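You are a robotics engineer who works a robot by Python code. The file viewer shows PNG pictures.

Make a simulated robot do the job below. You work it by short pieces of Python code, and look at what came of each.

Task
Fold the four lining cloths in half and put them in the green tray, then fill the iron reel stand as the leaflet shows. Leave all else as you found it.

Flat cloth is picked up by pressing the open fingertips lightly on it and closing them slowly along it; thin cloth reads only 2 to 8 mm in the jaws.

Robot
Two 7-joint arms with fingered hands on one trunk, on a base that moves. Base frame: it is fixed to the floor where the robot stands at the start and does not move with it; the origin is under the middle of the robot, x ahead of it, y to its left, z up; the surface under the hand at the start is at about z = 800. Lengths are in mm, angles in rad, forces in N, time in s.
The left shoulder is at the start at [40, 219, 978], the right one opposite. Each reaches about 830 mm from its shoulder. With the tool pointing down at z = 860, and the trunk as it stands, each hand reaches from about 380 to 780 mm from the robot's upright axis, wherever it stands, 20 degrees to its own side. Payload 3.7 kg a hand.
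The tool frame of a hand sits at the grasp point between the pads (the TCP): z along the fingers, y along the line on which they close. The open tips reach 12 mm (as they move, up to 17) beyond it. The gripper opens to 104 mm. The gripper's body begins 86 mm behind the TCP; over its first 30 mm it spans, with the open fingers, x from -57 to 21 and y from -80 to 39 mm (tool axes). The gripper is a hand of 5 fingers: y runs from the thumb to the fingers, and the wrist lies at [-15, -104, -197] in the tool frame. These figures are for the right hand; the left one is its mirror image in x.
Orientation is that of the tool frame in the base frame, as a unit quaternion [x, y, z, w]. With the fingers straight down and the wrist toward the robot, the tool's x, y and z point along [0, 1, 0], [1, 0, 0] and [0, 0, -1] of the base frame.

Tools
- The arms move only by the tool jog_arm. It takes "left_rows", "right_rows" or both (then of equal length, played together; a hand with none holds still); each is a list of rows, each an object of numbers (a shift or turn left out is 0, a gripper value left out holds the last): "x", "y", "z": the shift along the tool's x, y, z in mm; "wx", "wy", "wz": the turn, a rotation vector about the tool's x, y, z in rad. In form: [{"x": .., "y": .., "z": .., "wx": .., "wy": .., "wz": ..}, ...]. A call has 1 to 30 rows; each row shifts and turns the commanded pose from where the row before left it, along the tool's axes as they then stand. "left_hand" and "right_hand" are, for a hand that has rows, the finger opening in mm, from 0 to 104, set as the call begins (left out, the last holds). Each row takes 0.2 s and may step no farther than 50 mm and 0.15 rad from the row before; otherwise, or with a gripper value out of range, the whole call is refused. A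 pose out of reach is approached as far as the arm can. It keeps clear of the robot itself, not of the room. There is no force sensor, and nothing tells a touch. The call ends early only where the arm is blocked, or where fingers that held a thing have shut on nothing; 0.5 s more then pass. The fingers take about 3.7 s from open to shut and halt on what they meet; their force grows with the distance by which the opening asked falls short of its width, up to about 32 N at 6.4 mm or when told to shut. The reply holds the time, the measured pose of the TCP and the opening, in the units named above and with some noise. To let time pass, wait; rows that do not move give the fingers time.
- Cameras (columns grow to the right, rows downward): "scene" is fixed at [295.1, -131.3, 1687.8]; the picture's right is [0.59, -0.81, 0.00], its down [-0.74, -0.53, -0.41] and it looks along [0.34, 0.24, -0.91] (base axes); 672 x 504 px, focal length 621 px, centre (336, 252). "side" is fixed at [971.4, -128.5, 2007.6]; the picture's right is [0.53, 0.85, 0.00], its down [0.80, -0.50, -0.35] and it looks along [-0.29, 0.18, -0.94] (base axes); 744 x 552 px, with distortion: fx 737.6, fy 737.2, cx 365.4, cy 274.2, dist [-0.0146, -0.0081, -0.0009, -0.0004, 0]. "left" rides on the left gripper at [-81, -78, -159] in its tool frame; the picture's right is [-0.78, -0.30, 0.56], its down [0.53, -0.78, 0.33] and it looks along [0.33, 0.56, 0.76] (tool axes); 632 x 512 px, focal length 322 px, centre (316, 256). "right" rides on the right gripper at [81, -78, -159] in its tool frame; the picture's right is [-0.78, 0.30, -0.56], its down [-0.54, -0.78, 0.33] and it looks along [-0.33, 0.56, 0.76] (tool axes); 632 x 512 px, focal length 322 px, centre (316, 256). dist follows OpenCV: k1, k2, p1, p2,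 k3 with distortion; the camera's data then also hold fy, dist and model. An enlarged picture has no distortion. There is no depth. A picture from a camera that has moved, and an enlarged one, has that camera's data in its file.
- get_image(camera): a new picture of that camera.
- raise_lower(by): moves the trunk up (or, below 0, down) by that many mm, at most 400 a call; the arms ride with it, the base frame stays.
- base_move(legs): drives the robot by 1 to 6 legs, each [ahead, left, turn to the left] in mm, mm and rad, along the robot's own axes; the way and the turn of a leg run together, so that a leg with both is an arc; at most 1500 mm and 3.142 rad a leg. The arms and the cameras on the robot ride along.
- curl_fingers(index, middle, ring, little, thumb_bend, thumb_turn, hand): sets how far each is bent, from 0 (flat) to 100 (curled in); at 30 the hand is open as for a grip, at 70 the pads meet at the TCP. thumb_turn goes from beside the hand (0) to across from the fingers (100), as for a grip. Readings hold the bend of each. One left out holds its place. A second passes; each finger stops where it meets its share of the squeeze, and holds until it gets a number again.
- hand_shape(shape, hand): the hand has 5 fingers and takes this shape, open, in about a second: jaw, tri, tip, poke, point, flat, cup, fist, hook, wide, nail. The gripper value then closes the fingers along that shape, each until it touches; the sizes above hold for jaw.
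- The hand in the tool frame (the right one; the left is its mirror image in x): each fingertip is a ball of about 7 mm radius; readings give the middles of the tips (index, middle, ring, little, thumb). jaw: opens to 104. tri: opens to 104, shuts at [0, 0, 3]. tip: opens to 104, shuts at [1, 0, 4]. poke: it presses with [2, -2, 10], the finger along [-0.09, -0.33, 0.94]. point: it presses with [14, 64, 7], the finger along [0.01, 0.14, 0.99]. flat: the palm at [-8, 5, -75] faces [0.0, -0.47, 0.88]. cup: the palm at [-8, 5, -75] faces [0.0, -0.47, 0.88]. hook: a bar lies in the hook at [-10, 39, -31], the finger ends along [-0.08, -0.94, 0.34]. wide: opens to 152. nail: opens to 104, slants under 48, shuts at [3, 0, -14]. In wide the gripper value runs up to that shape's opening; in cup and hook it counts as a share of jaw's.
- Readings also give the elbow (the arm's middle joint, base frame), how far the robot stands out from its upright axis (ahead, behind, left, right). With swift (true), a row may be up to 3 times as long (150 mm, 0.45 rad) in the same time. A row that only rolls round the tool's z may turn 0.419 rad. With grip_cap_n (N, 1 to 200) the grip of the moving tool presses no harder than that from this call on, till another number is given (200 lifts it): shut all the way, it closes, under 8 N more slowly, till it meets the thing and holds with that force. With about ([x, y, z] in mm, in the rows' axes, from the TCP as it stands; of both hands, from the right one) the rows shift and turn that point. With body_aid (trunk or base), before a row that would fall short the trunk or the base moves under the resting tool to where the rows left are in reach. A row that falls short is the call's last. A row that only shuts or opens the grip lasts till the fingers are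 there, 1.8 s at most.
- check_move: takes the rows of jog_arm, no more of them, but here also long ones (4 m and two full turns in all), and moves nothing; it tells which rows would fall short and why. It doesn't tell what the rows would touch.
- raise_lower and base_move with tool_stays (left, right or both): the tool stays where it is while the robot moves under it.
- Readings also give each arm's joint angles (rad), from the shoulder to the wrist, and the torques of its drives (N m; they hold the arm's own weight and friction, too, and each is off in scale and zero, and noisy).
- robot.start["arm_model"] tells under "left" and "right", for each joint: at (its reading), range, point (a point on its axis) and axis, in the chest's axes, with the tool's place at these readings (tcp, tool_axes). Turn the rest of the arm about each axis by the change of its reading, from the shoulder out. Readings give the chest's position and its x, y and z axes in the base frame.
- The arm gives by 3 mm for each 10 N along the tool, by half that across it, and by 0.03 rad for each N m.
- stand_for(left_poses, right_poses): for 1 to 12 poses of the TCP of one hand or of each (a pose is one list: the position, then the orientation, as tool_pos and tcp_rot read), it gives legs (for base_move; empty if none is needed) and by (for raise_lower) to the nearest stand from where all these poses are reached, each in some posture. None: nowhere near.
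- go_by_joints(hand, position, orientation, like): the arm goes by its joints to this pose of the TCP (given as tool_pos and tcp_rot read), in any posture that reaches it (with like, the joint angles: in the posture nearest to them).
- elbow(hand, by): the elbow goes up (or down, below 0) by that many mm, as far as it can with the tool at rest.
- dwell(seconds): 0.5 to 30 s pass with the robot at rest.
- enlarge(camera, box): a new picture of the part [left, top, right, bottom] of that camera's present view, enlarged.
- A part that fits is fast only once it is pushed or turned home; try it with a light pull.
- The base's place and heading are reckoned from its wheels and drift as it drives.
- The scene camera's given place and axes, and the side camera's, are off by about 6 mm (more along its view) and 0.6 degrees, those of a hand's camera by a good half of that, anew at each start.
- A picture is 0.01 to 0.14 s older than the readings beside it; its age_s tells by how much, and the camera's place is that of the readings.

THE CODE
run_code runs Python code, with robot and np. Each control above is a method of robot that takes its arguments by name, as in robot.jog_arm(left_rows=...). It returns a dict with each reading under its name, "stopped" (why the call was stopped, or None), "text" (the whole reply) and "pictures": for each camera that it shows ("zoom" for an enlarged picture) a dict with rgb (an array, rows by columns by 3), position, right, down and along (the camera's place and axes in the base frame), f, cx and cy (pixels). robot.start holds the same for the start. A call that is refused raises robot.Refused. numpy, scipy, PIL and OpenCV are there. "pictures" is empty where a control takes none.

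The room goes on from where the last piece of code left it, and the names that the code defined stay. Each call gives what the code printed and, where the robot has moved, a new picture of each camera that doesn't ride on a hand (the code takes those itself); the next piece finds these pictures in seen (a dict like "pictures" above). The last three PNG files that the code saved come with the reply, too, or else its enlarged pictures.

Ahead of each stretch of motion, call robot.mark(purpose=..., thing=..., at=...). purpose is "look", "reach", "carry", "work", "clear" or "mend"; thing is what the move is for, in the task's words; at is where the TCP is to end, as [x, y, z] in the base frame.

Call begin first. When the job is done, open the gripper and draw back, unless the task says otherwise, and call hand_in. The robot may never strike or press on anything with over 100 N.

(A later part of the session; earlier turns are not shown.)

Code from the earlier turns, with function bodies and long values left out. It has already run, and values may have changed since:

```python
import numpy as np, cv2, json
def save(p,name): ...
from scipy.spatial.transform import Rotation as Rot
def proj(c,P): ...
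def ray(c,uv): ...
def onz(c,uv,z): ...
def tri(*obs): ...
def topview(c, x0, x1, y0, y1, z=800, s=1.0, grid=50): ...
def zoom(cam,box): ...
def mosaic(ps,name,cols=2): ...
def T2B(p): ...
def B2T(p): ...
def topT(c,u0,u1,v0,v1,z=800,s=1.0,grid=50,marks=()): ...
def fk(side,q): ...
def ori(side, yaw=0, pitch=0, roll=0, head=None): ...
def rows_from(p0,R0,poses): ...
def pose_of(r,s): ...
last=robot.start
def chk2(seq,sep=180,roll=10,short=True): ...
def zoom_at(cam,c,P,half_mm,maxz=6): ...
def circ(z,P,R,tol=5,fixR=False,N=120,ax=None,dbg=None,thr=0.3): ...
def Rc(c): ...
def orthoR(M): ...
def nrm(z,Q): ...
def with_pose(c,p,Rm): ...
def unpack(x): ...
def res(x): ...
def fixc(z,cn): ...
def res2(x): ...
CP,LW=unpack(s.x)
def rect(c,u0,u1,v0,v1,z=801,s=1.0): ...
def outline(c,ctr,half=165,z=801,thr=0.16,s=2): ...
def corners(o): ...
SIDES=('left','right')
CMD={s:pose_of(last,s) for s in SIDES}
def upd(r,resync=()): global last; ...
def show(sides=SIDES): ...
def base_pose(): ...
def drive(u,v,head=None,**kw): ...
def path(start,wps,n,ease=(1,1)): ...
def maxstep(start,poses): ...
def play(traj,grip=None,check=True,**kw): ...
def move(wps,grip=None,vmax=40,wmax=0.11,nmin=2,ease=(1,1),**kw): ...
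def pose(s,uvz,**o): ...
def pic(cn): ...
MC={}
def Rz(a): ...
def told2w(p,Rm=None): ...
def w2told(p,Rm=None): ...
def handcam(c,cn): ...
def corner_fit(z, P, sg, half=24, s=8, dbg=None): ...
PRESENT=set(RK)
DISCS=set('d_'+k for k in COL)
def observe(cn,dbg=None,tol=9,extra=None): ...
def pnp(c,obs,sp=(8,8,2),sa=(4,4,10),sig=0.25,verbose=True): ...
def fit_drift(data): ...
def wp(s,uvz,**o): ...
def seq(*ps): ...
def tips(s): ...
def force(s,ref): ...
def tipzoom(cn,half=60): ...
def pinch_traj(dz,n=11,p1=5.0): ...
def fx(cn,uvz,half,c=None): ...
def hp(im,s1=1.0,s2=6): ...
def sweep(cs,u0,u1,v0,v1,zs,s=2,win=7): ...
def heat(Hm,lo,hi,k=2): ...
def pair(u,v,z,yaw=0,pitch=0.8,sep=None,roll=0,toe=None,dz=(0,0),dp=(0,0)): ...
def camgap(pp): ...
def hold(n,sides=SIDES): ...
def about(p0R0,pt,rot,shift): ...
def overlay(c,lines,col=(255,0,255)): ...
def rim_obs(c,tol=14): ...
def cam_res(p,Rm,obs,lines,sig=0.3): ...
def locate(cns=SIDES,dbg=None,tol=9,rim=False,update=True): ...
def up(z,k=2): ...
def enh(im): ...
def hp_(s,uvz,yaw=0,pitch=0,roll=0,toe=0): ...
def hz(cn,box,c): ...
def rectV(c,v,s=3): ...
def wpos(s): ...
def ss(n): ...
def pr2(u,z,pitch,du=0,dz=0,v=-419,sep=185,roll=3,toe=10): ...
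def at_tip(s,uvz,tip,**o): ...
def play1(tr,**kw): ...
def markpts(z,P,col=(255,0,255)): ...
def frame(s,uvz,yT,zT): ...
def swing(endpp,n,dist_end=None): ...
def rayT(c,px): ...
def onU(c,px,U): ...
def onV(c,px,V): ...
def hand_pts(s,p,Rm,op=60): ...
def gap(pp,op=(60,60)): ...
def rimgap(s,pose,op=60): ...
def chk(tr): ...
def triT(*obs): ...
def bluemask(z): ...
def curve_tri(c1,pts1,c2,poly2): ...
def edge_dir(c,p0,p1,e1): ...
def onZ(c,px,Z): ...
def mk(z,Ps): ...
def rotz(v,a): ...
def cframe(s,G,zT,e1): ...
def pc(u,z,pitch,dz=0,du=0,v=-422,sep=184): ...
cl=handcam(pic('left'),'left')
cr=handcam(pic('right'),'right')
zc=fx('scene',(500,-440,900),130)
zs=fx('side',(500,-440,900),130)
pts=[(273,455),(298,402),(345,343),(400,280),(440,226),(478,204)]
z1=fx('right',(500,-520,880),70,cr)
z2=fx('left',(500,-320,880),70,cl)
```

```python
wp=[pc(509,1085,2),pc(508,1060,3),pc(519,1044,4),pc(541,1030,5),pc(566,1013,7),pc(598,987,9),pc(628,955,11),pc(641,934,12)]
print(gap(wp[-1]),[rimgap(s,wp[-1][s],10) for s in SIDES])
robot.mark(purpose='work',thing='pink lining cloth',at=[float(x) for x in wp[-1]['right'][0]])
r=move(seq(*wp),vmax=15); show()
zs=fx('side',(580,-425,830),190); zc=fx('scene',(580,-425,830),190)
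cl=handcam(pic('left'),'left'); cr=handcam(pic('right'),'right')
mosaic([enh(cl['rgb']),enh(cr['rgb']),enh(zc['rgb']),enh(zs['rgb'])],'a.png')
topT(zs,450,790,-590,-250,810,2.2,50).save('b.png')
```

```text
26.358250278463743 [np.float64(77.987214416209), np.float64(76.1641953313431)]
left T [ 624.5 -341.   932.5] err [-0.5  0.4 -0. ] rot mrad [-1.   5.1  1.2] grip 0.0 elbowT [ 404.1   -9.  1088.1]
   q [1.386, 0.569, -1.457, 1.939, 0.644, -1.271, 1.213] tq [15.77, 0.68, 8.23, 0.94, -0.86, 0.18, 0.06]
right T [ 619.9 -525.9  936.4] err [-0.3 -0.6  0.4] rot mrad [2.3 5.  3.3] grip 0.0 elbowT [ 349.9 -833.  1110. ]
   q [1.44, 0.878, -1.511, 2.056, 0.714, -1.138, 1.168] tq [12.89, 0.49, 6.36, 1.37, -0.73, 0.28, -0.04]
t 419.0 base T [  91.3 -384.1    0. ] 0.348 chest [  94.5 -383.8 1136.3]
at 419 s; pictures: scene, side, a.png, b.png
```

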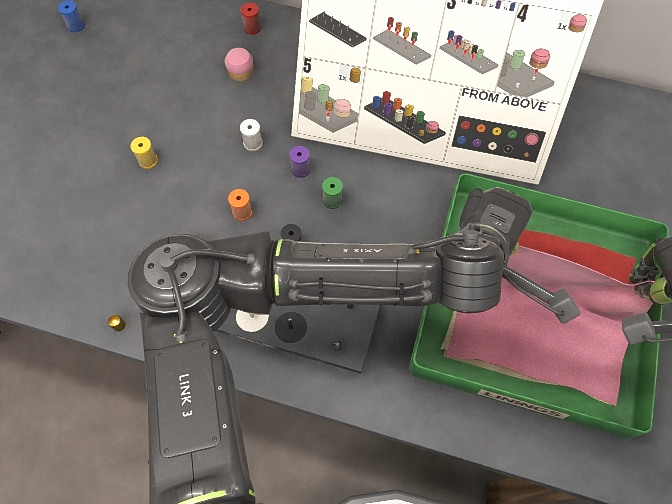

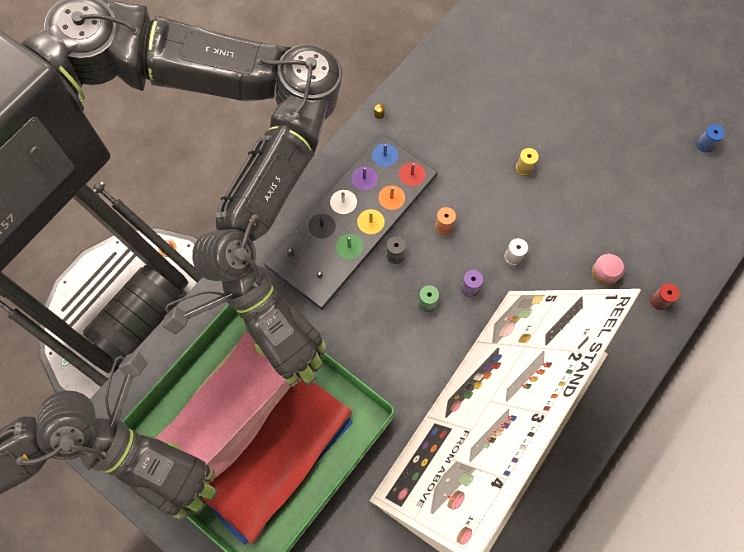

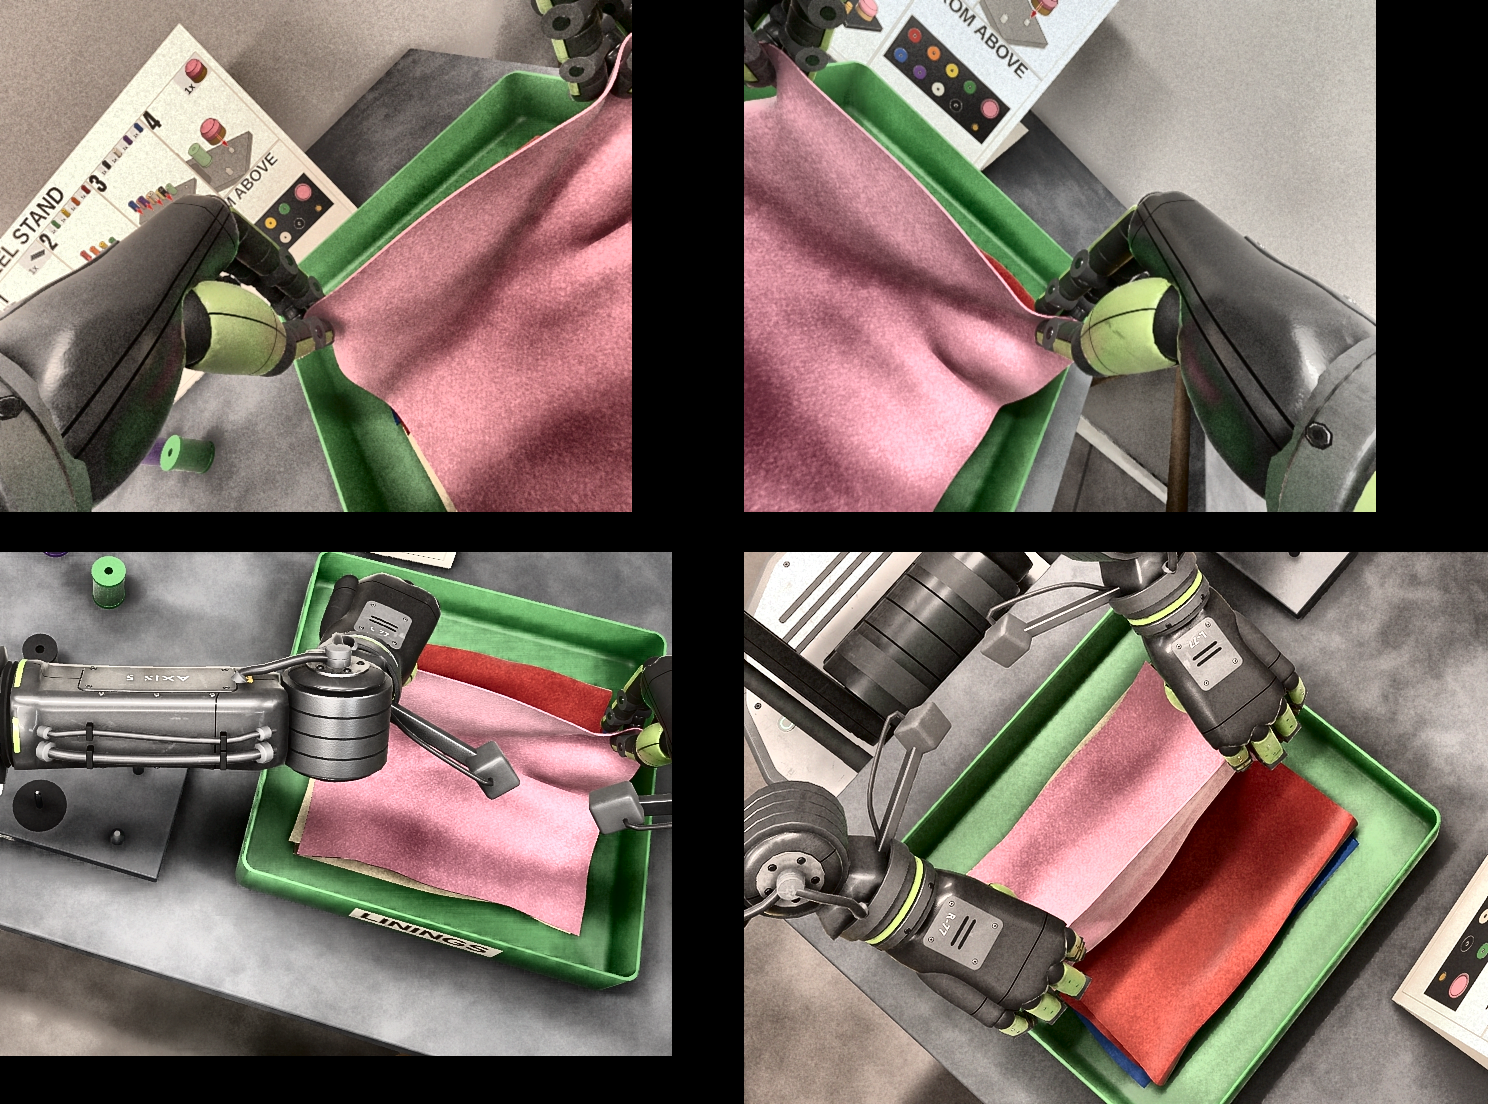

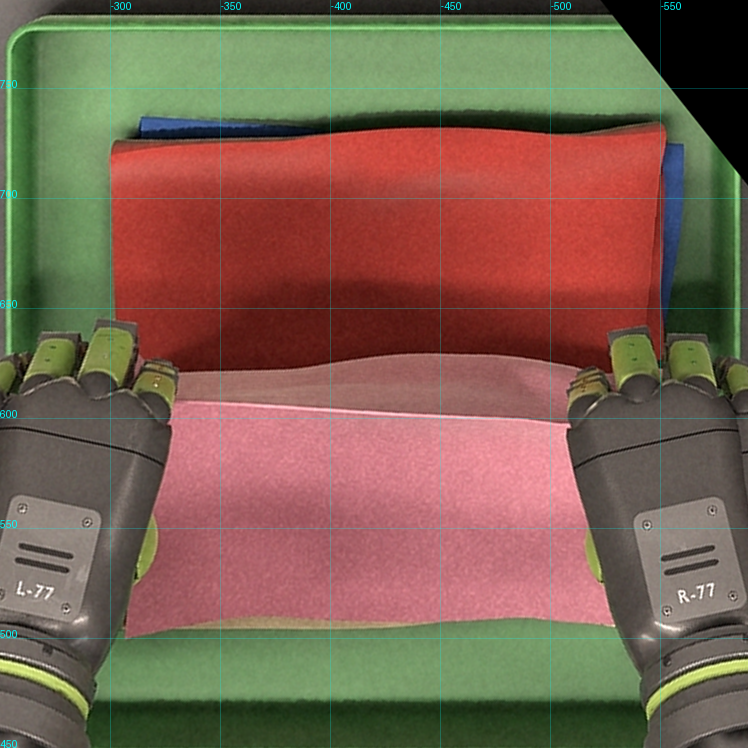

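```python
for px in [(298,302),(578,382)]: print(onZ(zc,px,810).round(1))
wp=[pc(623,924,13),pc(594,899,14,du=-2),pc(563,867,15,du=-4),pc(539,846,15,du=-6),pc(529,838,15,du=-6)]
print(gap(wp[-1]),[[round(rimgap(s,w[s],24),1) for s in SIDES] for w in wp])
robot.mark(purpose='work',thing='pink lining cloth',at=[float(x) for x in wp[-1]['right'][0]])
r=move(seq(*wp),vmax=14); show()
zs=fx('side',(580,-425,830),190); zc=fx('scene',(580,-425,830),190)
cl=handcam(pic('left'),'left'); cr=handcam(pic('right'),'right')
mosaic([enh(cl['rgb']),enh(cr['rgb']),enh(zc['rgb']),enh(zs['rgb'])],'a.png')
topT(zs,450,790,-590,-250,812,2.2,50).save('b.png')
```

```text
[ 504.2 -308.6  810. ]
[ 504.8 -549.6  810. ]
26.613620373458716 [[np.float64(71.7), np.float64(69.7)], [np.float64(52.2), np.float64(49.5)], [np.float64(29.2), np.float64(26.5)], [np.float64(18.2), np.float64(14.3)], [np.float64(10.9), np.float64(13.2)]]
left T [ 506.1 -337.4  836.9] err [-1.   0.8  0.4] rot mrad [-1.4  1.5  0.1] grip 0.0 elbowT [ 370.1    6.1 1015.1]
   q [1.107, 0.625, -1.646, 2.274, 0.15, -1.447, 1.491] tq [11.82, 1.26, 6.61, 2.75, -0.91, -0.11, 0.09]
right T [ 508.4 -522.7  840.1] err [ 0.2 -0.4  0.1] rot mrad [5.1 0.  2.7] grip 0.0 elbowT [ 309.3 -851.5 1049. ]
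   q [1.117, 0.967, -1.655, 2.377, 0.14, -1.255, 1.478] tq [9.99, 2.15, 4.97, 3.02, -0.8, -0.07, 0.11]
t 422.0 base T [  91.3 -384.1    0. ] 0.348 chest [  93.3 -383.9 1136.3]
at 425 s; pictures: scene, side, a.png, b.png
```

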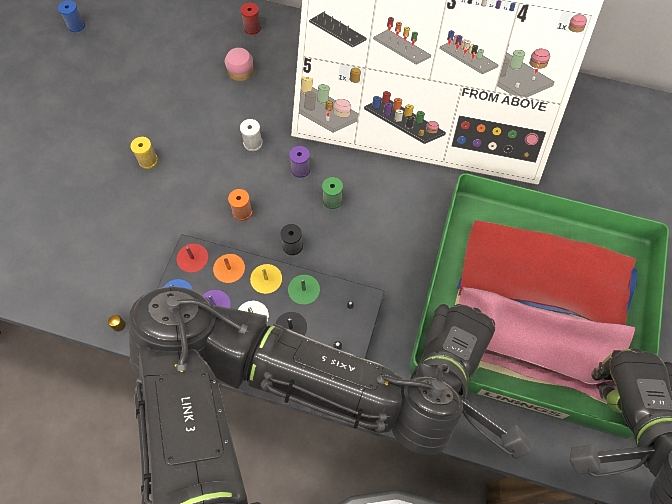

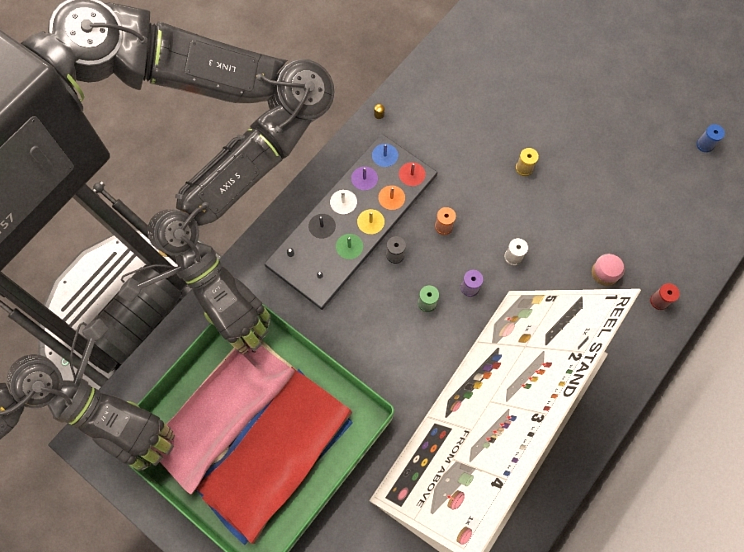

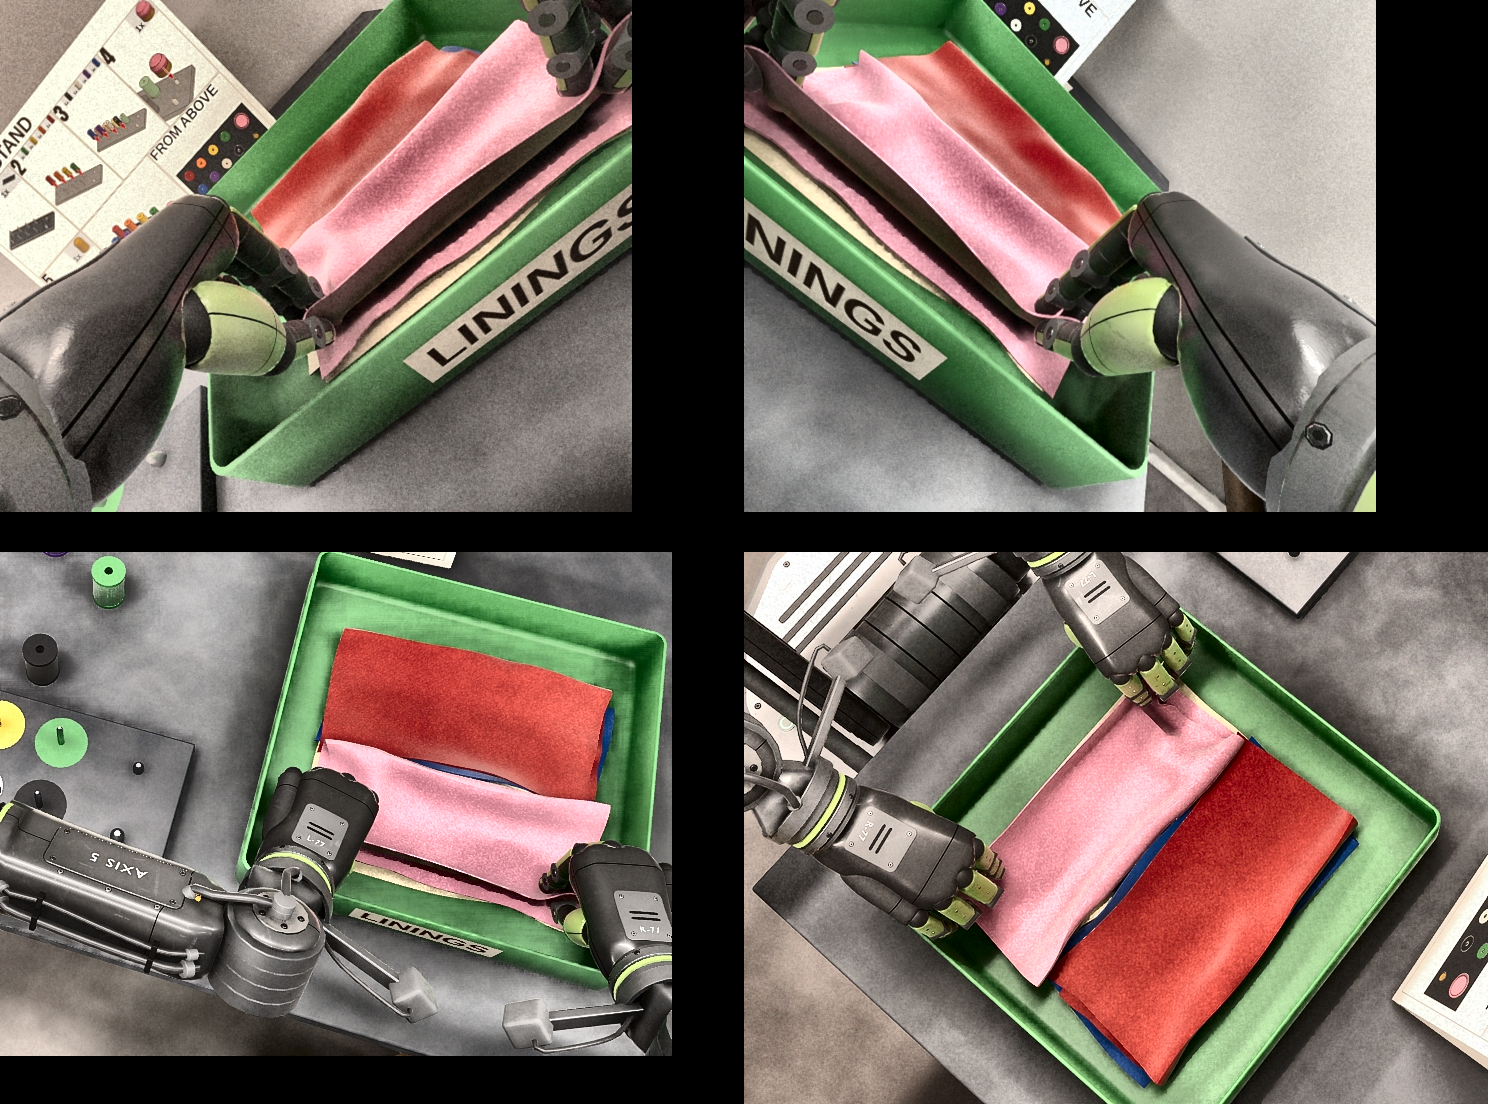

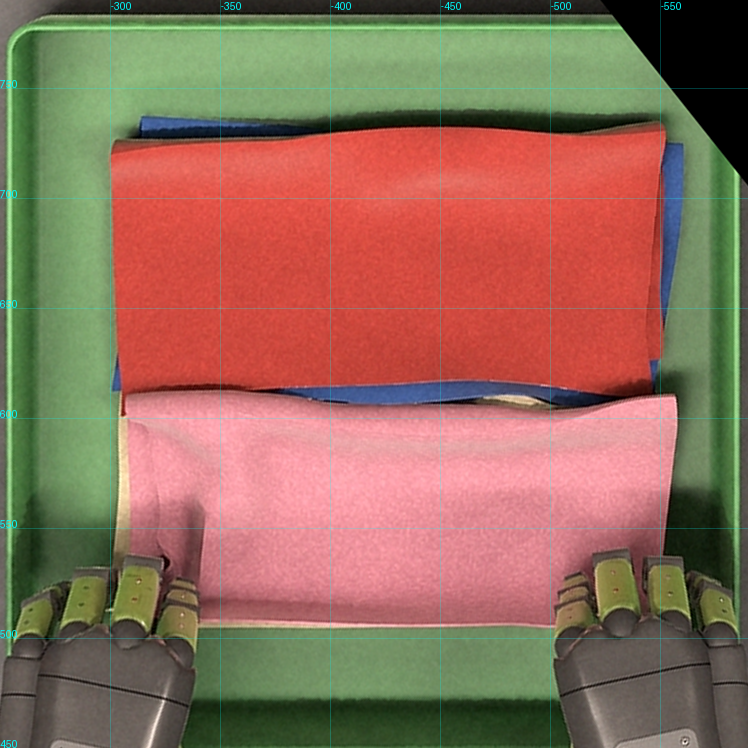

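```python
wp=[pc(528,858,15,du=-6),pc(524,900,14,du=-4),pc(515,950,12,sep=200)]
robot.mark(purpose='clear',thing='pink lining cloth',at=[float(x) for x in wp[-1]['right'][0]])
W=seq(*wp)
tr={s:[CMD[s]]*3+path(CMD[s],W[s],9) for s in SIDES}
print(min(rimgap(s,p,26) for s in SIDES for p in tr[s]))
r=play(tr,26); show()
zs=fx('side',(580,-425,830),190); zc=fx('scene',(580,-425,830),190)
cl=handcam(pic('left'),'left'); cr=handcam(pic('right'),'right')
mosaic([enh(cl['rgb']),enh(cr['rgb']),enh(zc['rgb']),enh(zs['rgb'])],'a.png')
topT(zs,450,790,-590,-250,812,2.2,50).save('b.png')
```

```text
10.434988202755601
right hand would fall short: row 11 (row 11: joint 4 at its end (1 is at the shoulder); short by 11.0 mm and 0.0 rad; the last pose is in reach with the trunk moved by 50.0 mm; with body_aid the robot looks for a place from which the rows are in reach)
left fingertips at the last pose, as now bent (base frame): [[586.0, -151.0, 945.0], [582.0, -134.0, 946.0], [577.0, -118.0, 948.0], [575.0, -102.0, 961.0], [572.0, -146.0, 943.0]]
right fingertips at the last pose, as now bent (base frame): [[642.0, -328.0, 948.0], [649.0, -344.0, 947.0], [655.0, -361.0, 951.0], [662.0, -374.0, 963.0], [634.0, -340.0, 946.0]]
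Traceback (most recent call last):
  File "code171", line 6, in <module>
    r=play(tr,26); show()
  File "code12", line 48, in play
    if 'every row is in reach' not in t: print(t); raise RuntimeError('reach')
                                                   ^^^^^^^^^^^^^^^^^^^^^^^^^^^
RuntimeError: reach
at 426 s; pictures: scene, side
```

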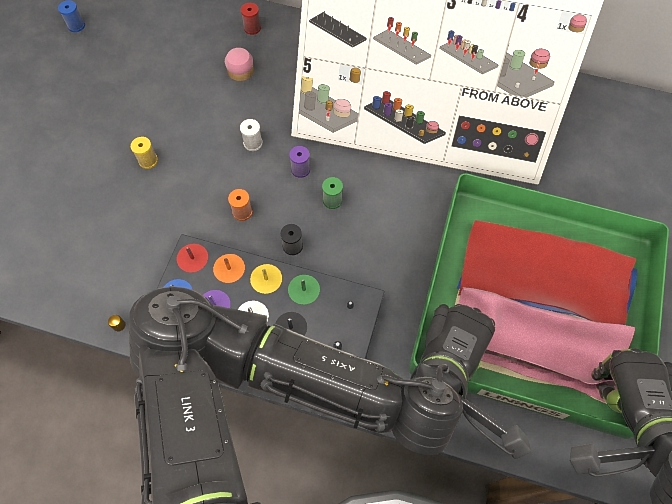

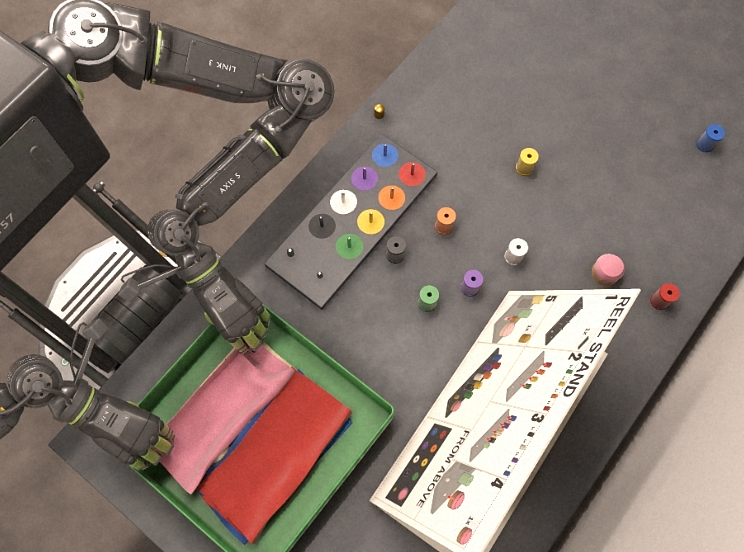

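```python
wp=[pc(528,858,14,du=-6),pc(530,900,10,du=-4),pc(540,950,5,sep=200)]
robot.mark(purpose='clear',thing='pink lining cloth',at=[float(x) for x in wp[-1]['right'][0]])
W=seq(*wp)
tr={s:[CMD[s]]*3+path(CMD[s],W[s],9) for s in SIDES}
print(min(rimgap(s,p,26) for s in SIDES for p in tr[s]))
r=play(tr,26); show()
zs=fx('side',(580,-425,830),190); zc=fx('scene',(580,-425,830),190)
cl=handcam(pic('left'),'left'); cr=handcam(pic('right'),'right')
mosaic([enh(cl['rgb']),enh(cr['rgb']),enh(zc['rgb']),enh(zs['rgb'])],'a.png')
topT(zs,450,790,-590,-250,812,2.2,50).save('b.png')
```

```text
10.434988202755601
left T [ 523.9 -329.9  949.5] err [-0.4  0.7  1. ] rot mrad [ 1.   4.3 -0.9] grip 27.1 elbowT [ 392.7    9.9 1092.9]
   q [1.389, 0.637, -1.379, 2.248, 0.796, -1.515, 1.325] tq [13.93, 0.88, 7.32, 0.39, -0.65, 0.34, 0.06]
right T [ 518.8 -531.4  952. ] err [-0.2 -0.8  0. ] rot mrad [-1.6  1.   2.2] grip 26.7 elbowT [ 322.1 -857.1 1120. ]
   q [1.468, 0.995, -1.45, 2.365, 0.869, -1.339, 1.253] tq [12.15, -0.63, 5.41, 0.72, -0.65, 0.22, 0.13]
t 430.1 base T [  91.3 -384.1    0. ] 0.348 chest [  93.8 -384.  1136.6]
at 430 s; pictures: scene, side, a.png, b.png
```

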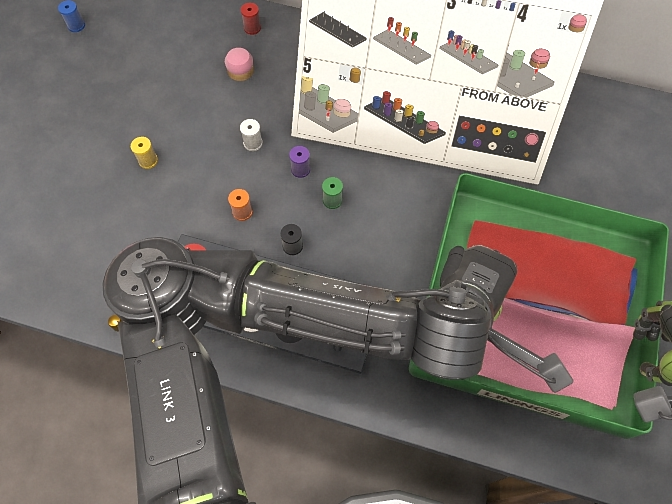

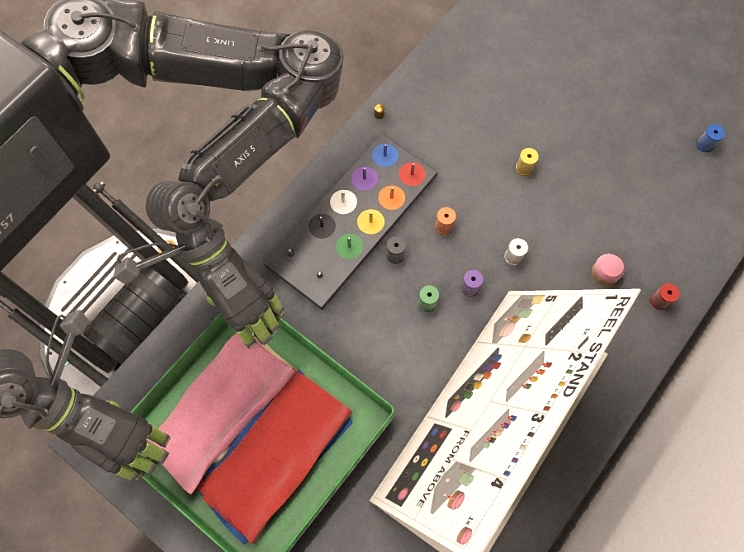

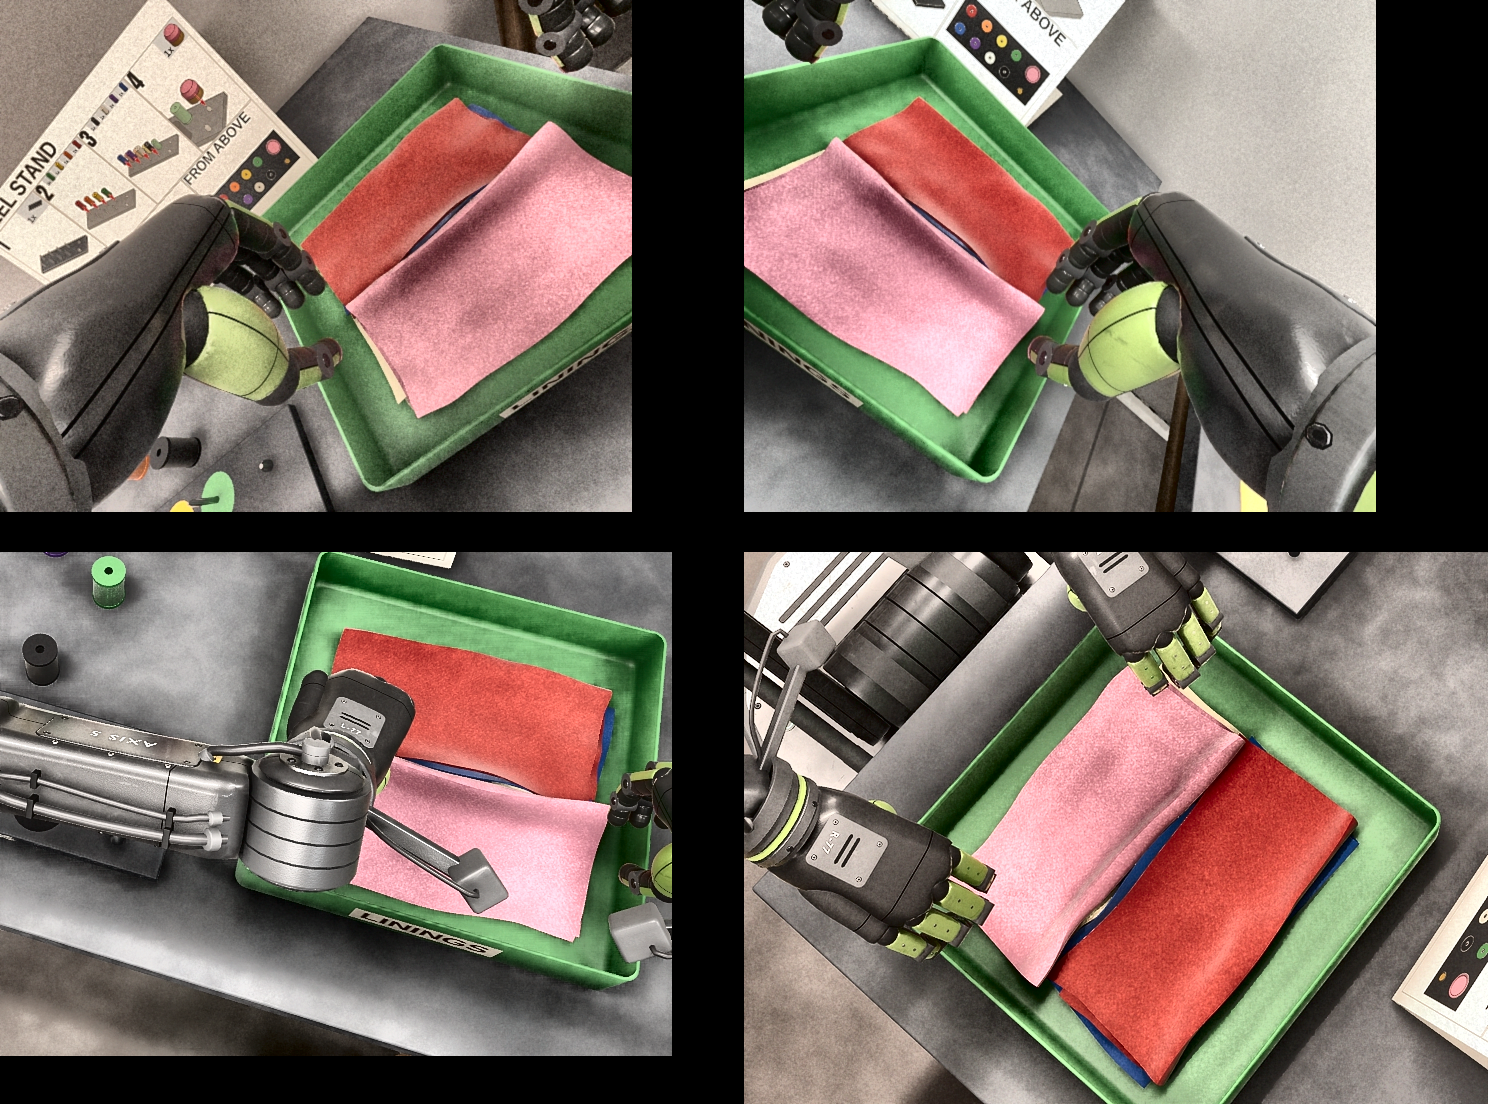

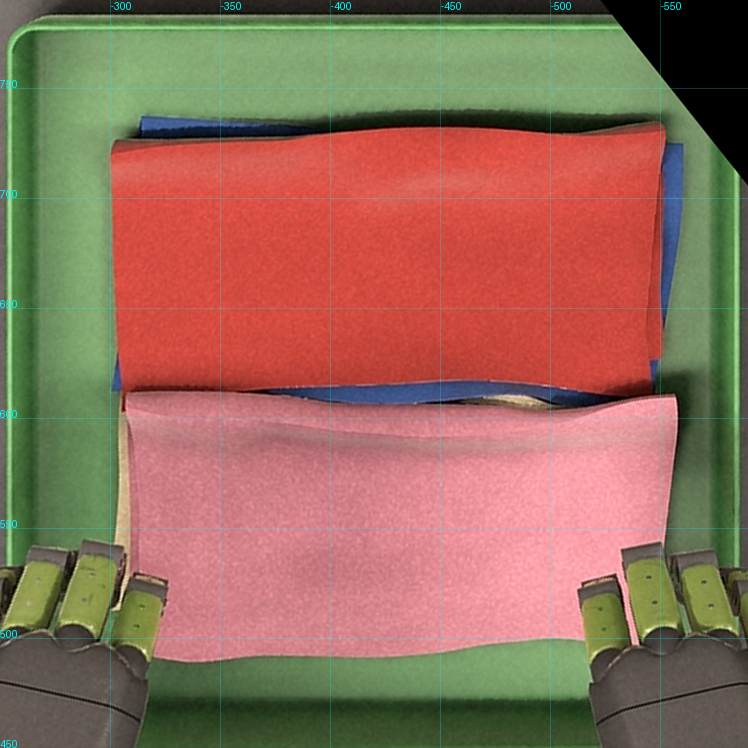

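```python
a=zoom('scene',[290,0,450,120]); b=zoom('scene',[425,0,595,127]); c=zoom('scene',[290,50,450,170]); d=zoom('scene',[420,70,570,183])
mosaic([a,b,c,d],'a.png')
z1=fx('scene',(646,58,825),45); z2=fx('scene',(918,162,820),50); z3=fx('side',(415,168,812),40); z4=fx('scene',(415,168,812),40)
mosaic([z1,z2,z3,z4],'b.png')
print(last['text'][-1500:])
print(robot.start['arm_model']['left'])
```

```text
t: 430.1
left_tool_pos: [603.8, -136.8, 949.5]
left_tcp_rot: [0.67, 0.741, 0.023, 0.043]
left_grip_width: 27.1
left_shape: jaw
left_bend: [60.0, 60.0, 60.0, 60.0, 60.0, 100.0]
left_fingertips: [[-5.5, 20.6, 4.5], [10.7, 19.7, 3.7], [26.8, 21.1, 1.4], [43.2, 22.0, -11.8], [0.6, -20.8, 2.9]]
left_joint angles: [1.389, 0.637, -1.379, 2.248, 0.796, -1.515, 1.325]
left_joint torques: [13.93, 0.88, 7.32, 0.39, -0.65, 0.34, 0.06]
left_elbow: [367.0, 140.0, 1092.9]
right_tool_pos: [666.1, -328.5, 952.0]
right_tcp_rot: [0.498, 0.866, 0.049, 0.01]
right_grip_width: 26.7
right_shape: jaw
right_bend: [60.0, 60.0, 60.0, 60.0, 60.0, 100.0]
right_fingertips: [[5.8, 20.2, 4.3], [-11.3, 20.4, 3.9], [-27.2, 20.1, 0.4], [-42.2, 23.4, -11.6], [0.2, -21.0, 3.6]]
right_joint angles: [1.468, 0.995, -1.45, 2.365, 0.869, -1.339, 1.253]
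right_joint torques: [12.15, -0.63, 5.41, 0.72, -0.65, 0.22, 0.13]
right_elbow: [589.0, -701.0, 1120.0]
left joints allow a turn about the tool's z of: [4.014, -1.745]
right joints allow a turn about the tool's z of: [1.745, -4.014]
trunk travel left (down, up): [-374.0, 97.0]
robot x, y, heading: [213.9, -331.8, 0.348]
stands out: [490.0, 360.0, 460.0, 540.0]
chest position: [216.2, -330.9, 1136.6]
chest axes: [[0.9416, 0.3368, -0.0018], [-0.3368, 0.9416, 0.0005], [0.0019, 0.0001, 1.0]]
{'at': [1.68512, 1.20271, -1.02887, 2.1752, 1.44601, -1.71217, 0.90809], 'range': [[-1.15192, 2.96706], [-0.40143, 2.56563], [-2.56563, 2.56563], [0.03491, 2.51327], [-2.86234, 2.86234], [-2.00713, 2.00713], [-3.00197, 3.00197]], 'point': [[38.9, 149.5, 0.8], [38.9, 218.0, 0.9], [72.9, 306.8, 4.9], [167.0, 507.8, 26.4], [218.8, 446.1, 78.3], [298.8, 289.9, 172.5], [331.6, 290.0, 128.4]], 'axis': [[0.0, -1.0, -0.0012], [-0.1151, -0.0011, 0.9934], [-0.3575, -0.933, -0.0425], [0.5766, -0.1847, -0.7959], [-0.4014, 0.7844, -0.4728], [-0.6343, -0.6105, -0.4742], [-0.5975, -0.002, 0.8018]], 'slides': [False, False, False, False, False, False, False], 'tcp': [402.1, 275.6, -25.4], 'tool_axes': [[0.0037, 1.0, 0.0052], [1.0, -0.0036, -0.0054], [-0.0054, 0.0053, -1.0]]}
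at 430 s; pictures: a.png, b.png
```

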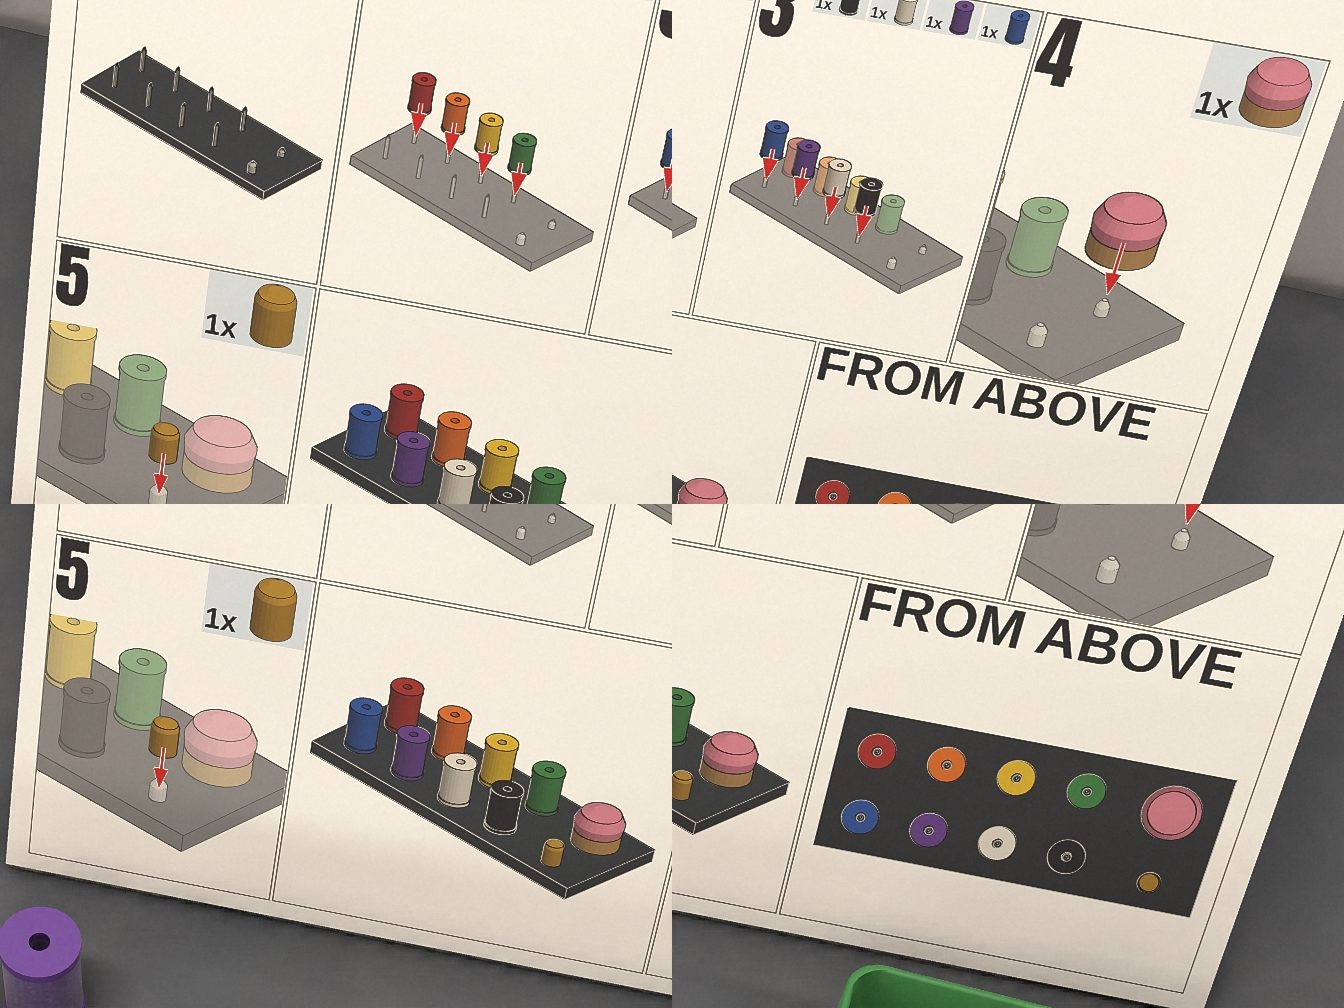

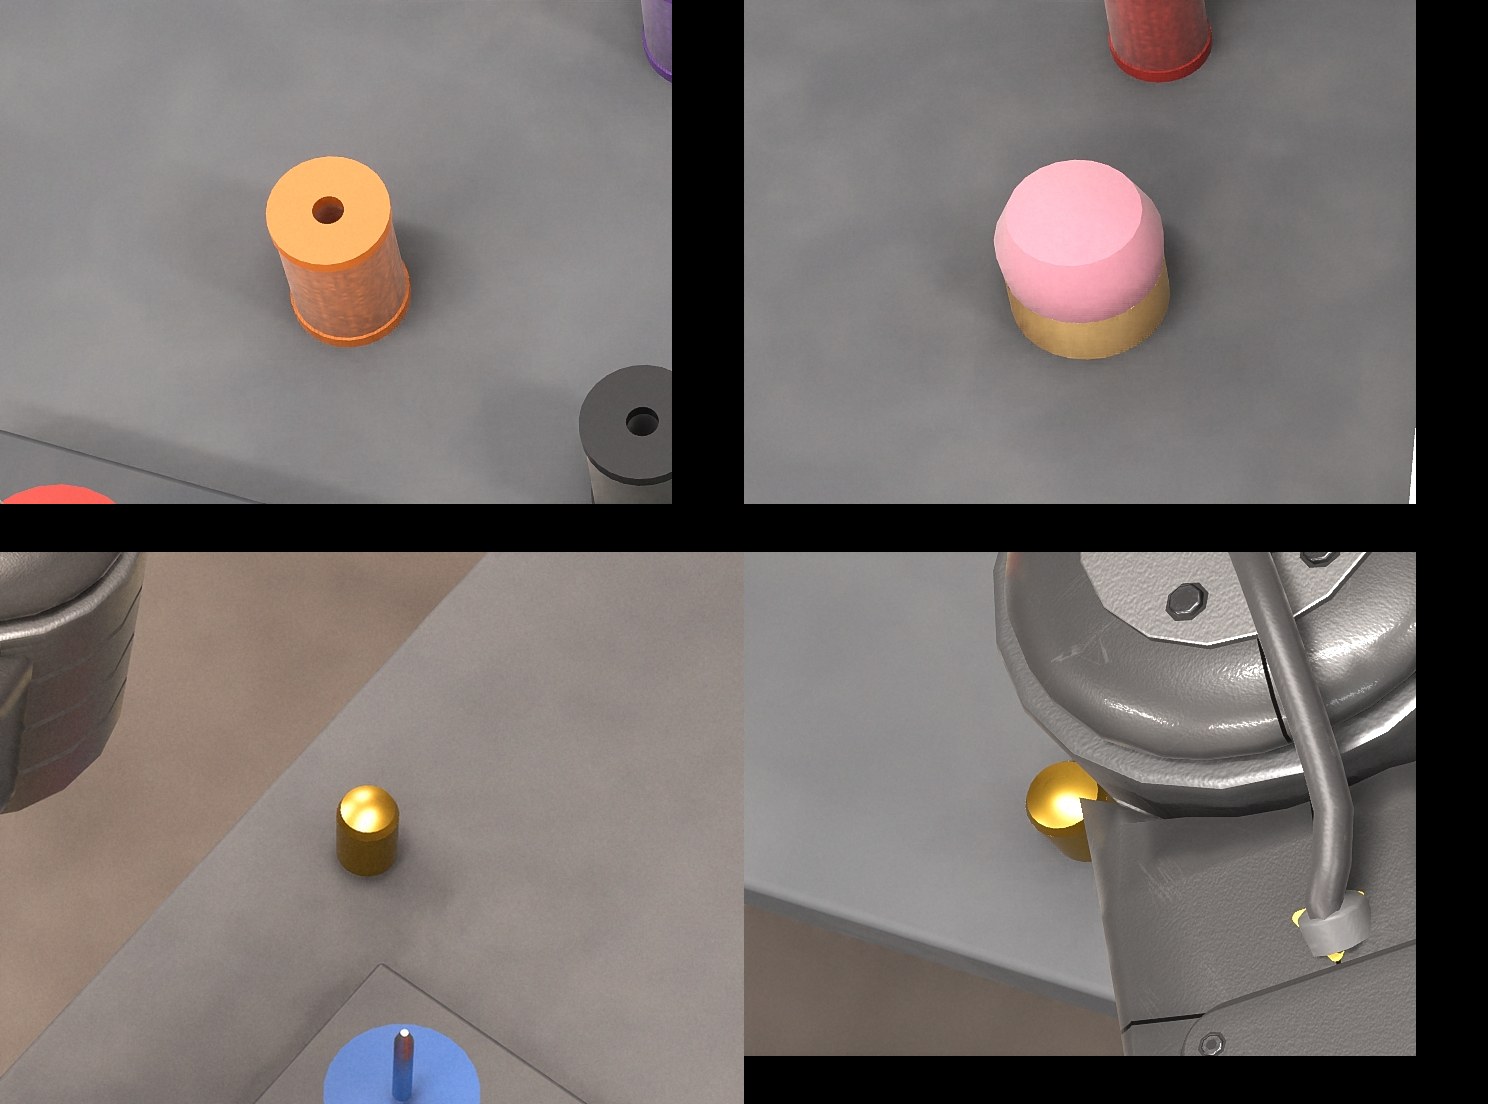

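```python
print({k:B2T(v).round(1).tolist() if np.ndim(v)==1 and len(v)==3 else v for k,v in LW.items()})
print(PRESENT,DISCS)
print({k:(v[0].round(2),Rot.from_matrix(v[1]).as_rotvec().round(4)) for k,v in MC.items()})
z1=fx('side',(537,-154,820),22); z2=fx('side',(472,-153,820),22); z3=fx('side',(542,-80,830),30); z4=fx('side',(918,162,820),40)
mosaic([z1,z2,z3,z4],'b.png')
```

```text
{'d_red': [542.2, 99.7, 814.2], 'd_orange': [542.2, 39.7, 814.2], 'd_yellow': [542.2, -20.3, 814.2], 'd_green': [542.2, -80.3, 814.2], 'd_blue': [480.2, 99.7, 814.2], 'd_purple': [480.2, 39.7, 814.2], 'd_white': [480.2, -20.3, 814.2], 'd_black': [480.2, -80.3, 814.2], 'r_red': [1018.9, 175.6, 846.0], 'r_orange': [645.9, 57.9, 846.0], 'r_yellow': [692.2, 243.5, 846.0], 'r_green': [708.6, -75.0, 846.0], 'r_blue': [928.6, 493.9, 846.0], 'r_purple': [749.6, -7.1, 846.0], 'r_white': [776.1, 86.9, 846.0], 'r_black': [611.6, -38.9, 846.0]}
{'r_yellow', 'r_red', 'r_green', 'r_purple', 'r_black', 'r_blue', 'r_white', 'r_orange'} {'d_black', 'd_red', 'd_green', 'd_purple', 'd_white', 'd_yellow', 'd_orange', 'd_blue'}
{'left': (array([-1. , -0.5,  2.3]), array([ 0., -0., -0.])), 'right': (array([-0.1,  1.5,  3.1]), array([-0.,  0., -0.]))}
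at 430 s; pictures: b.png
```

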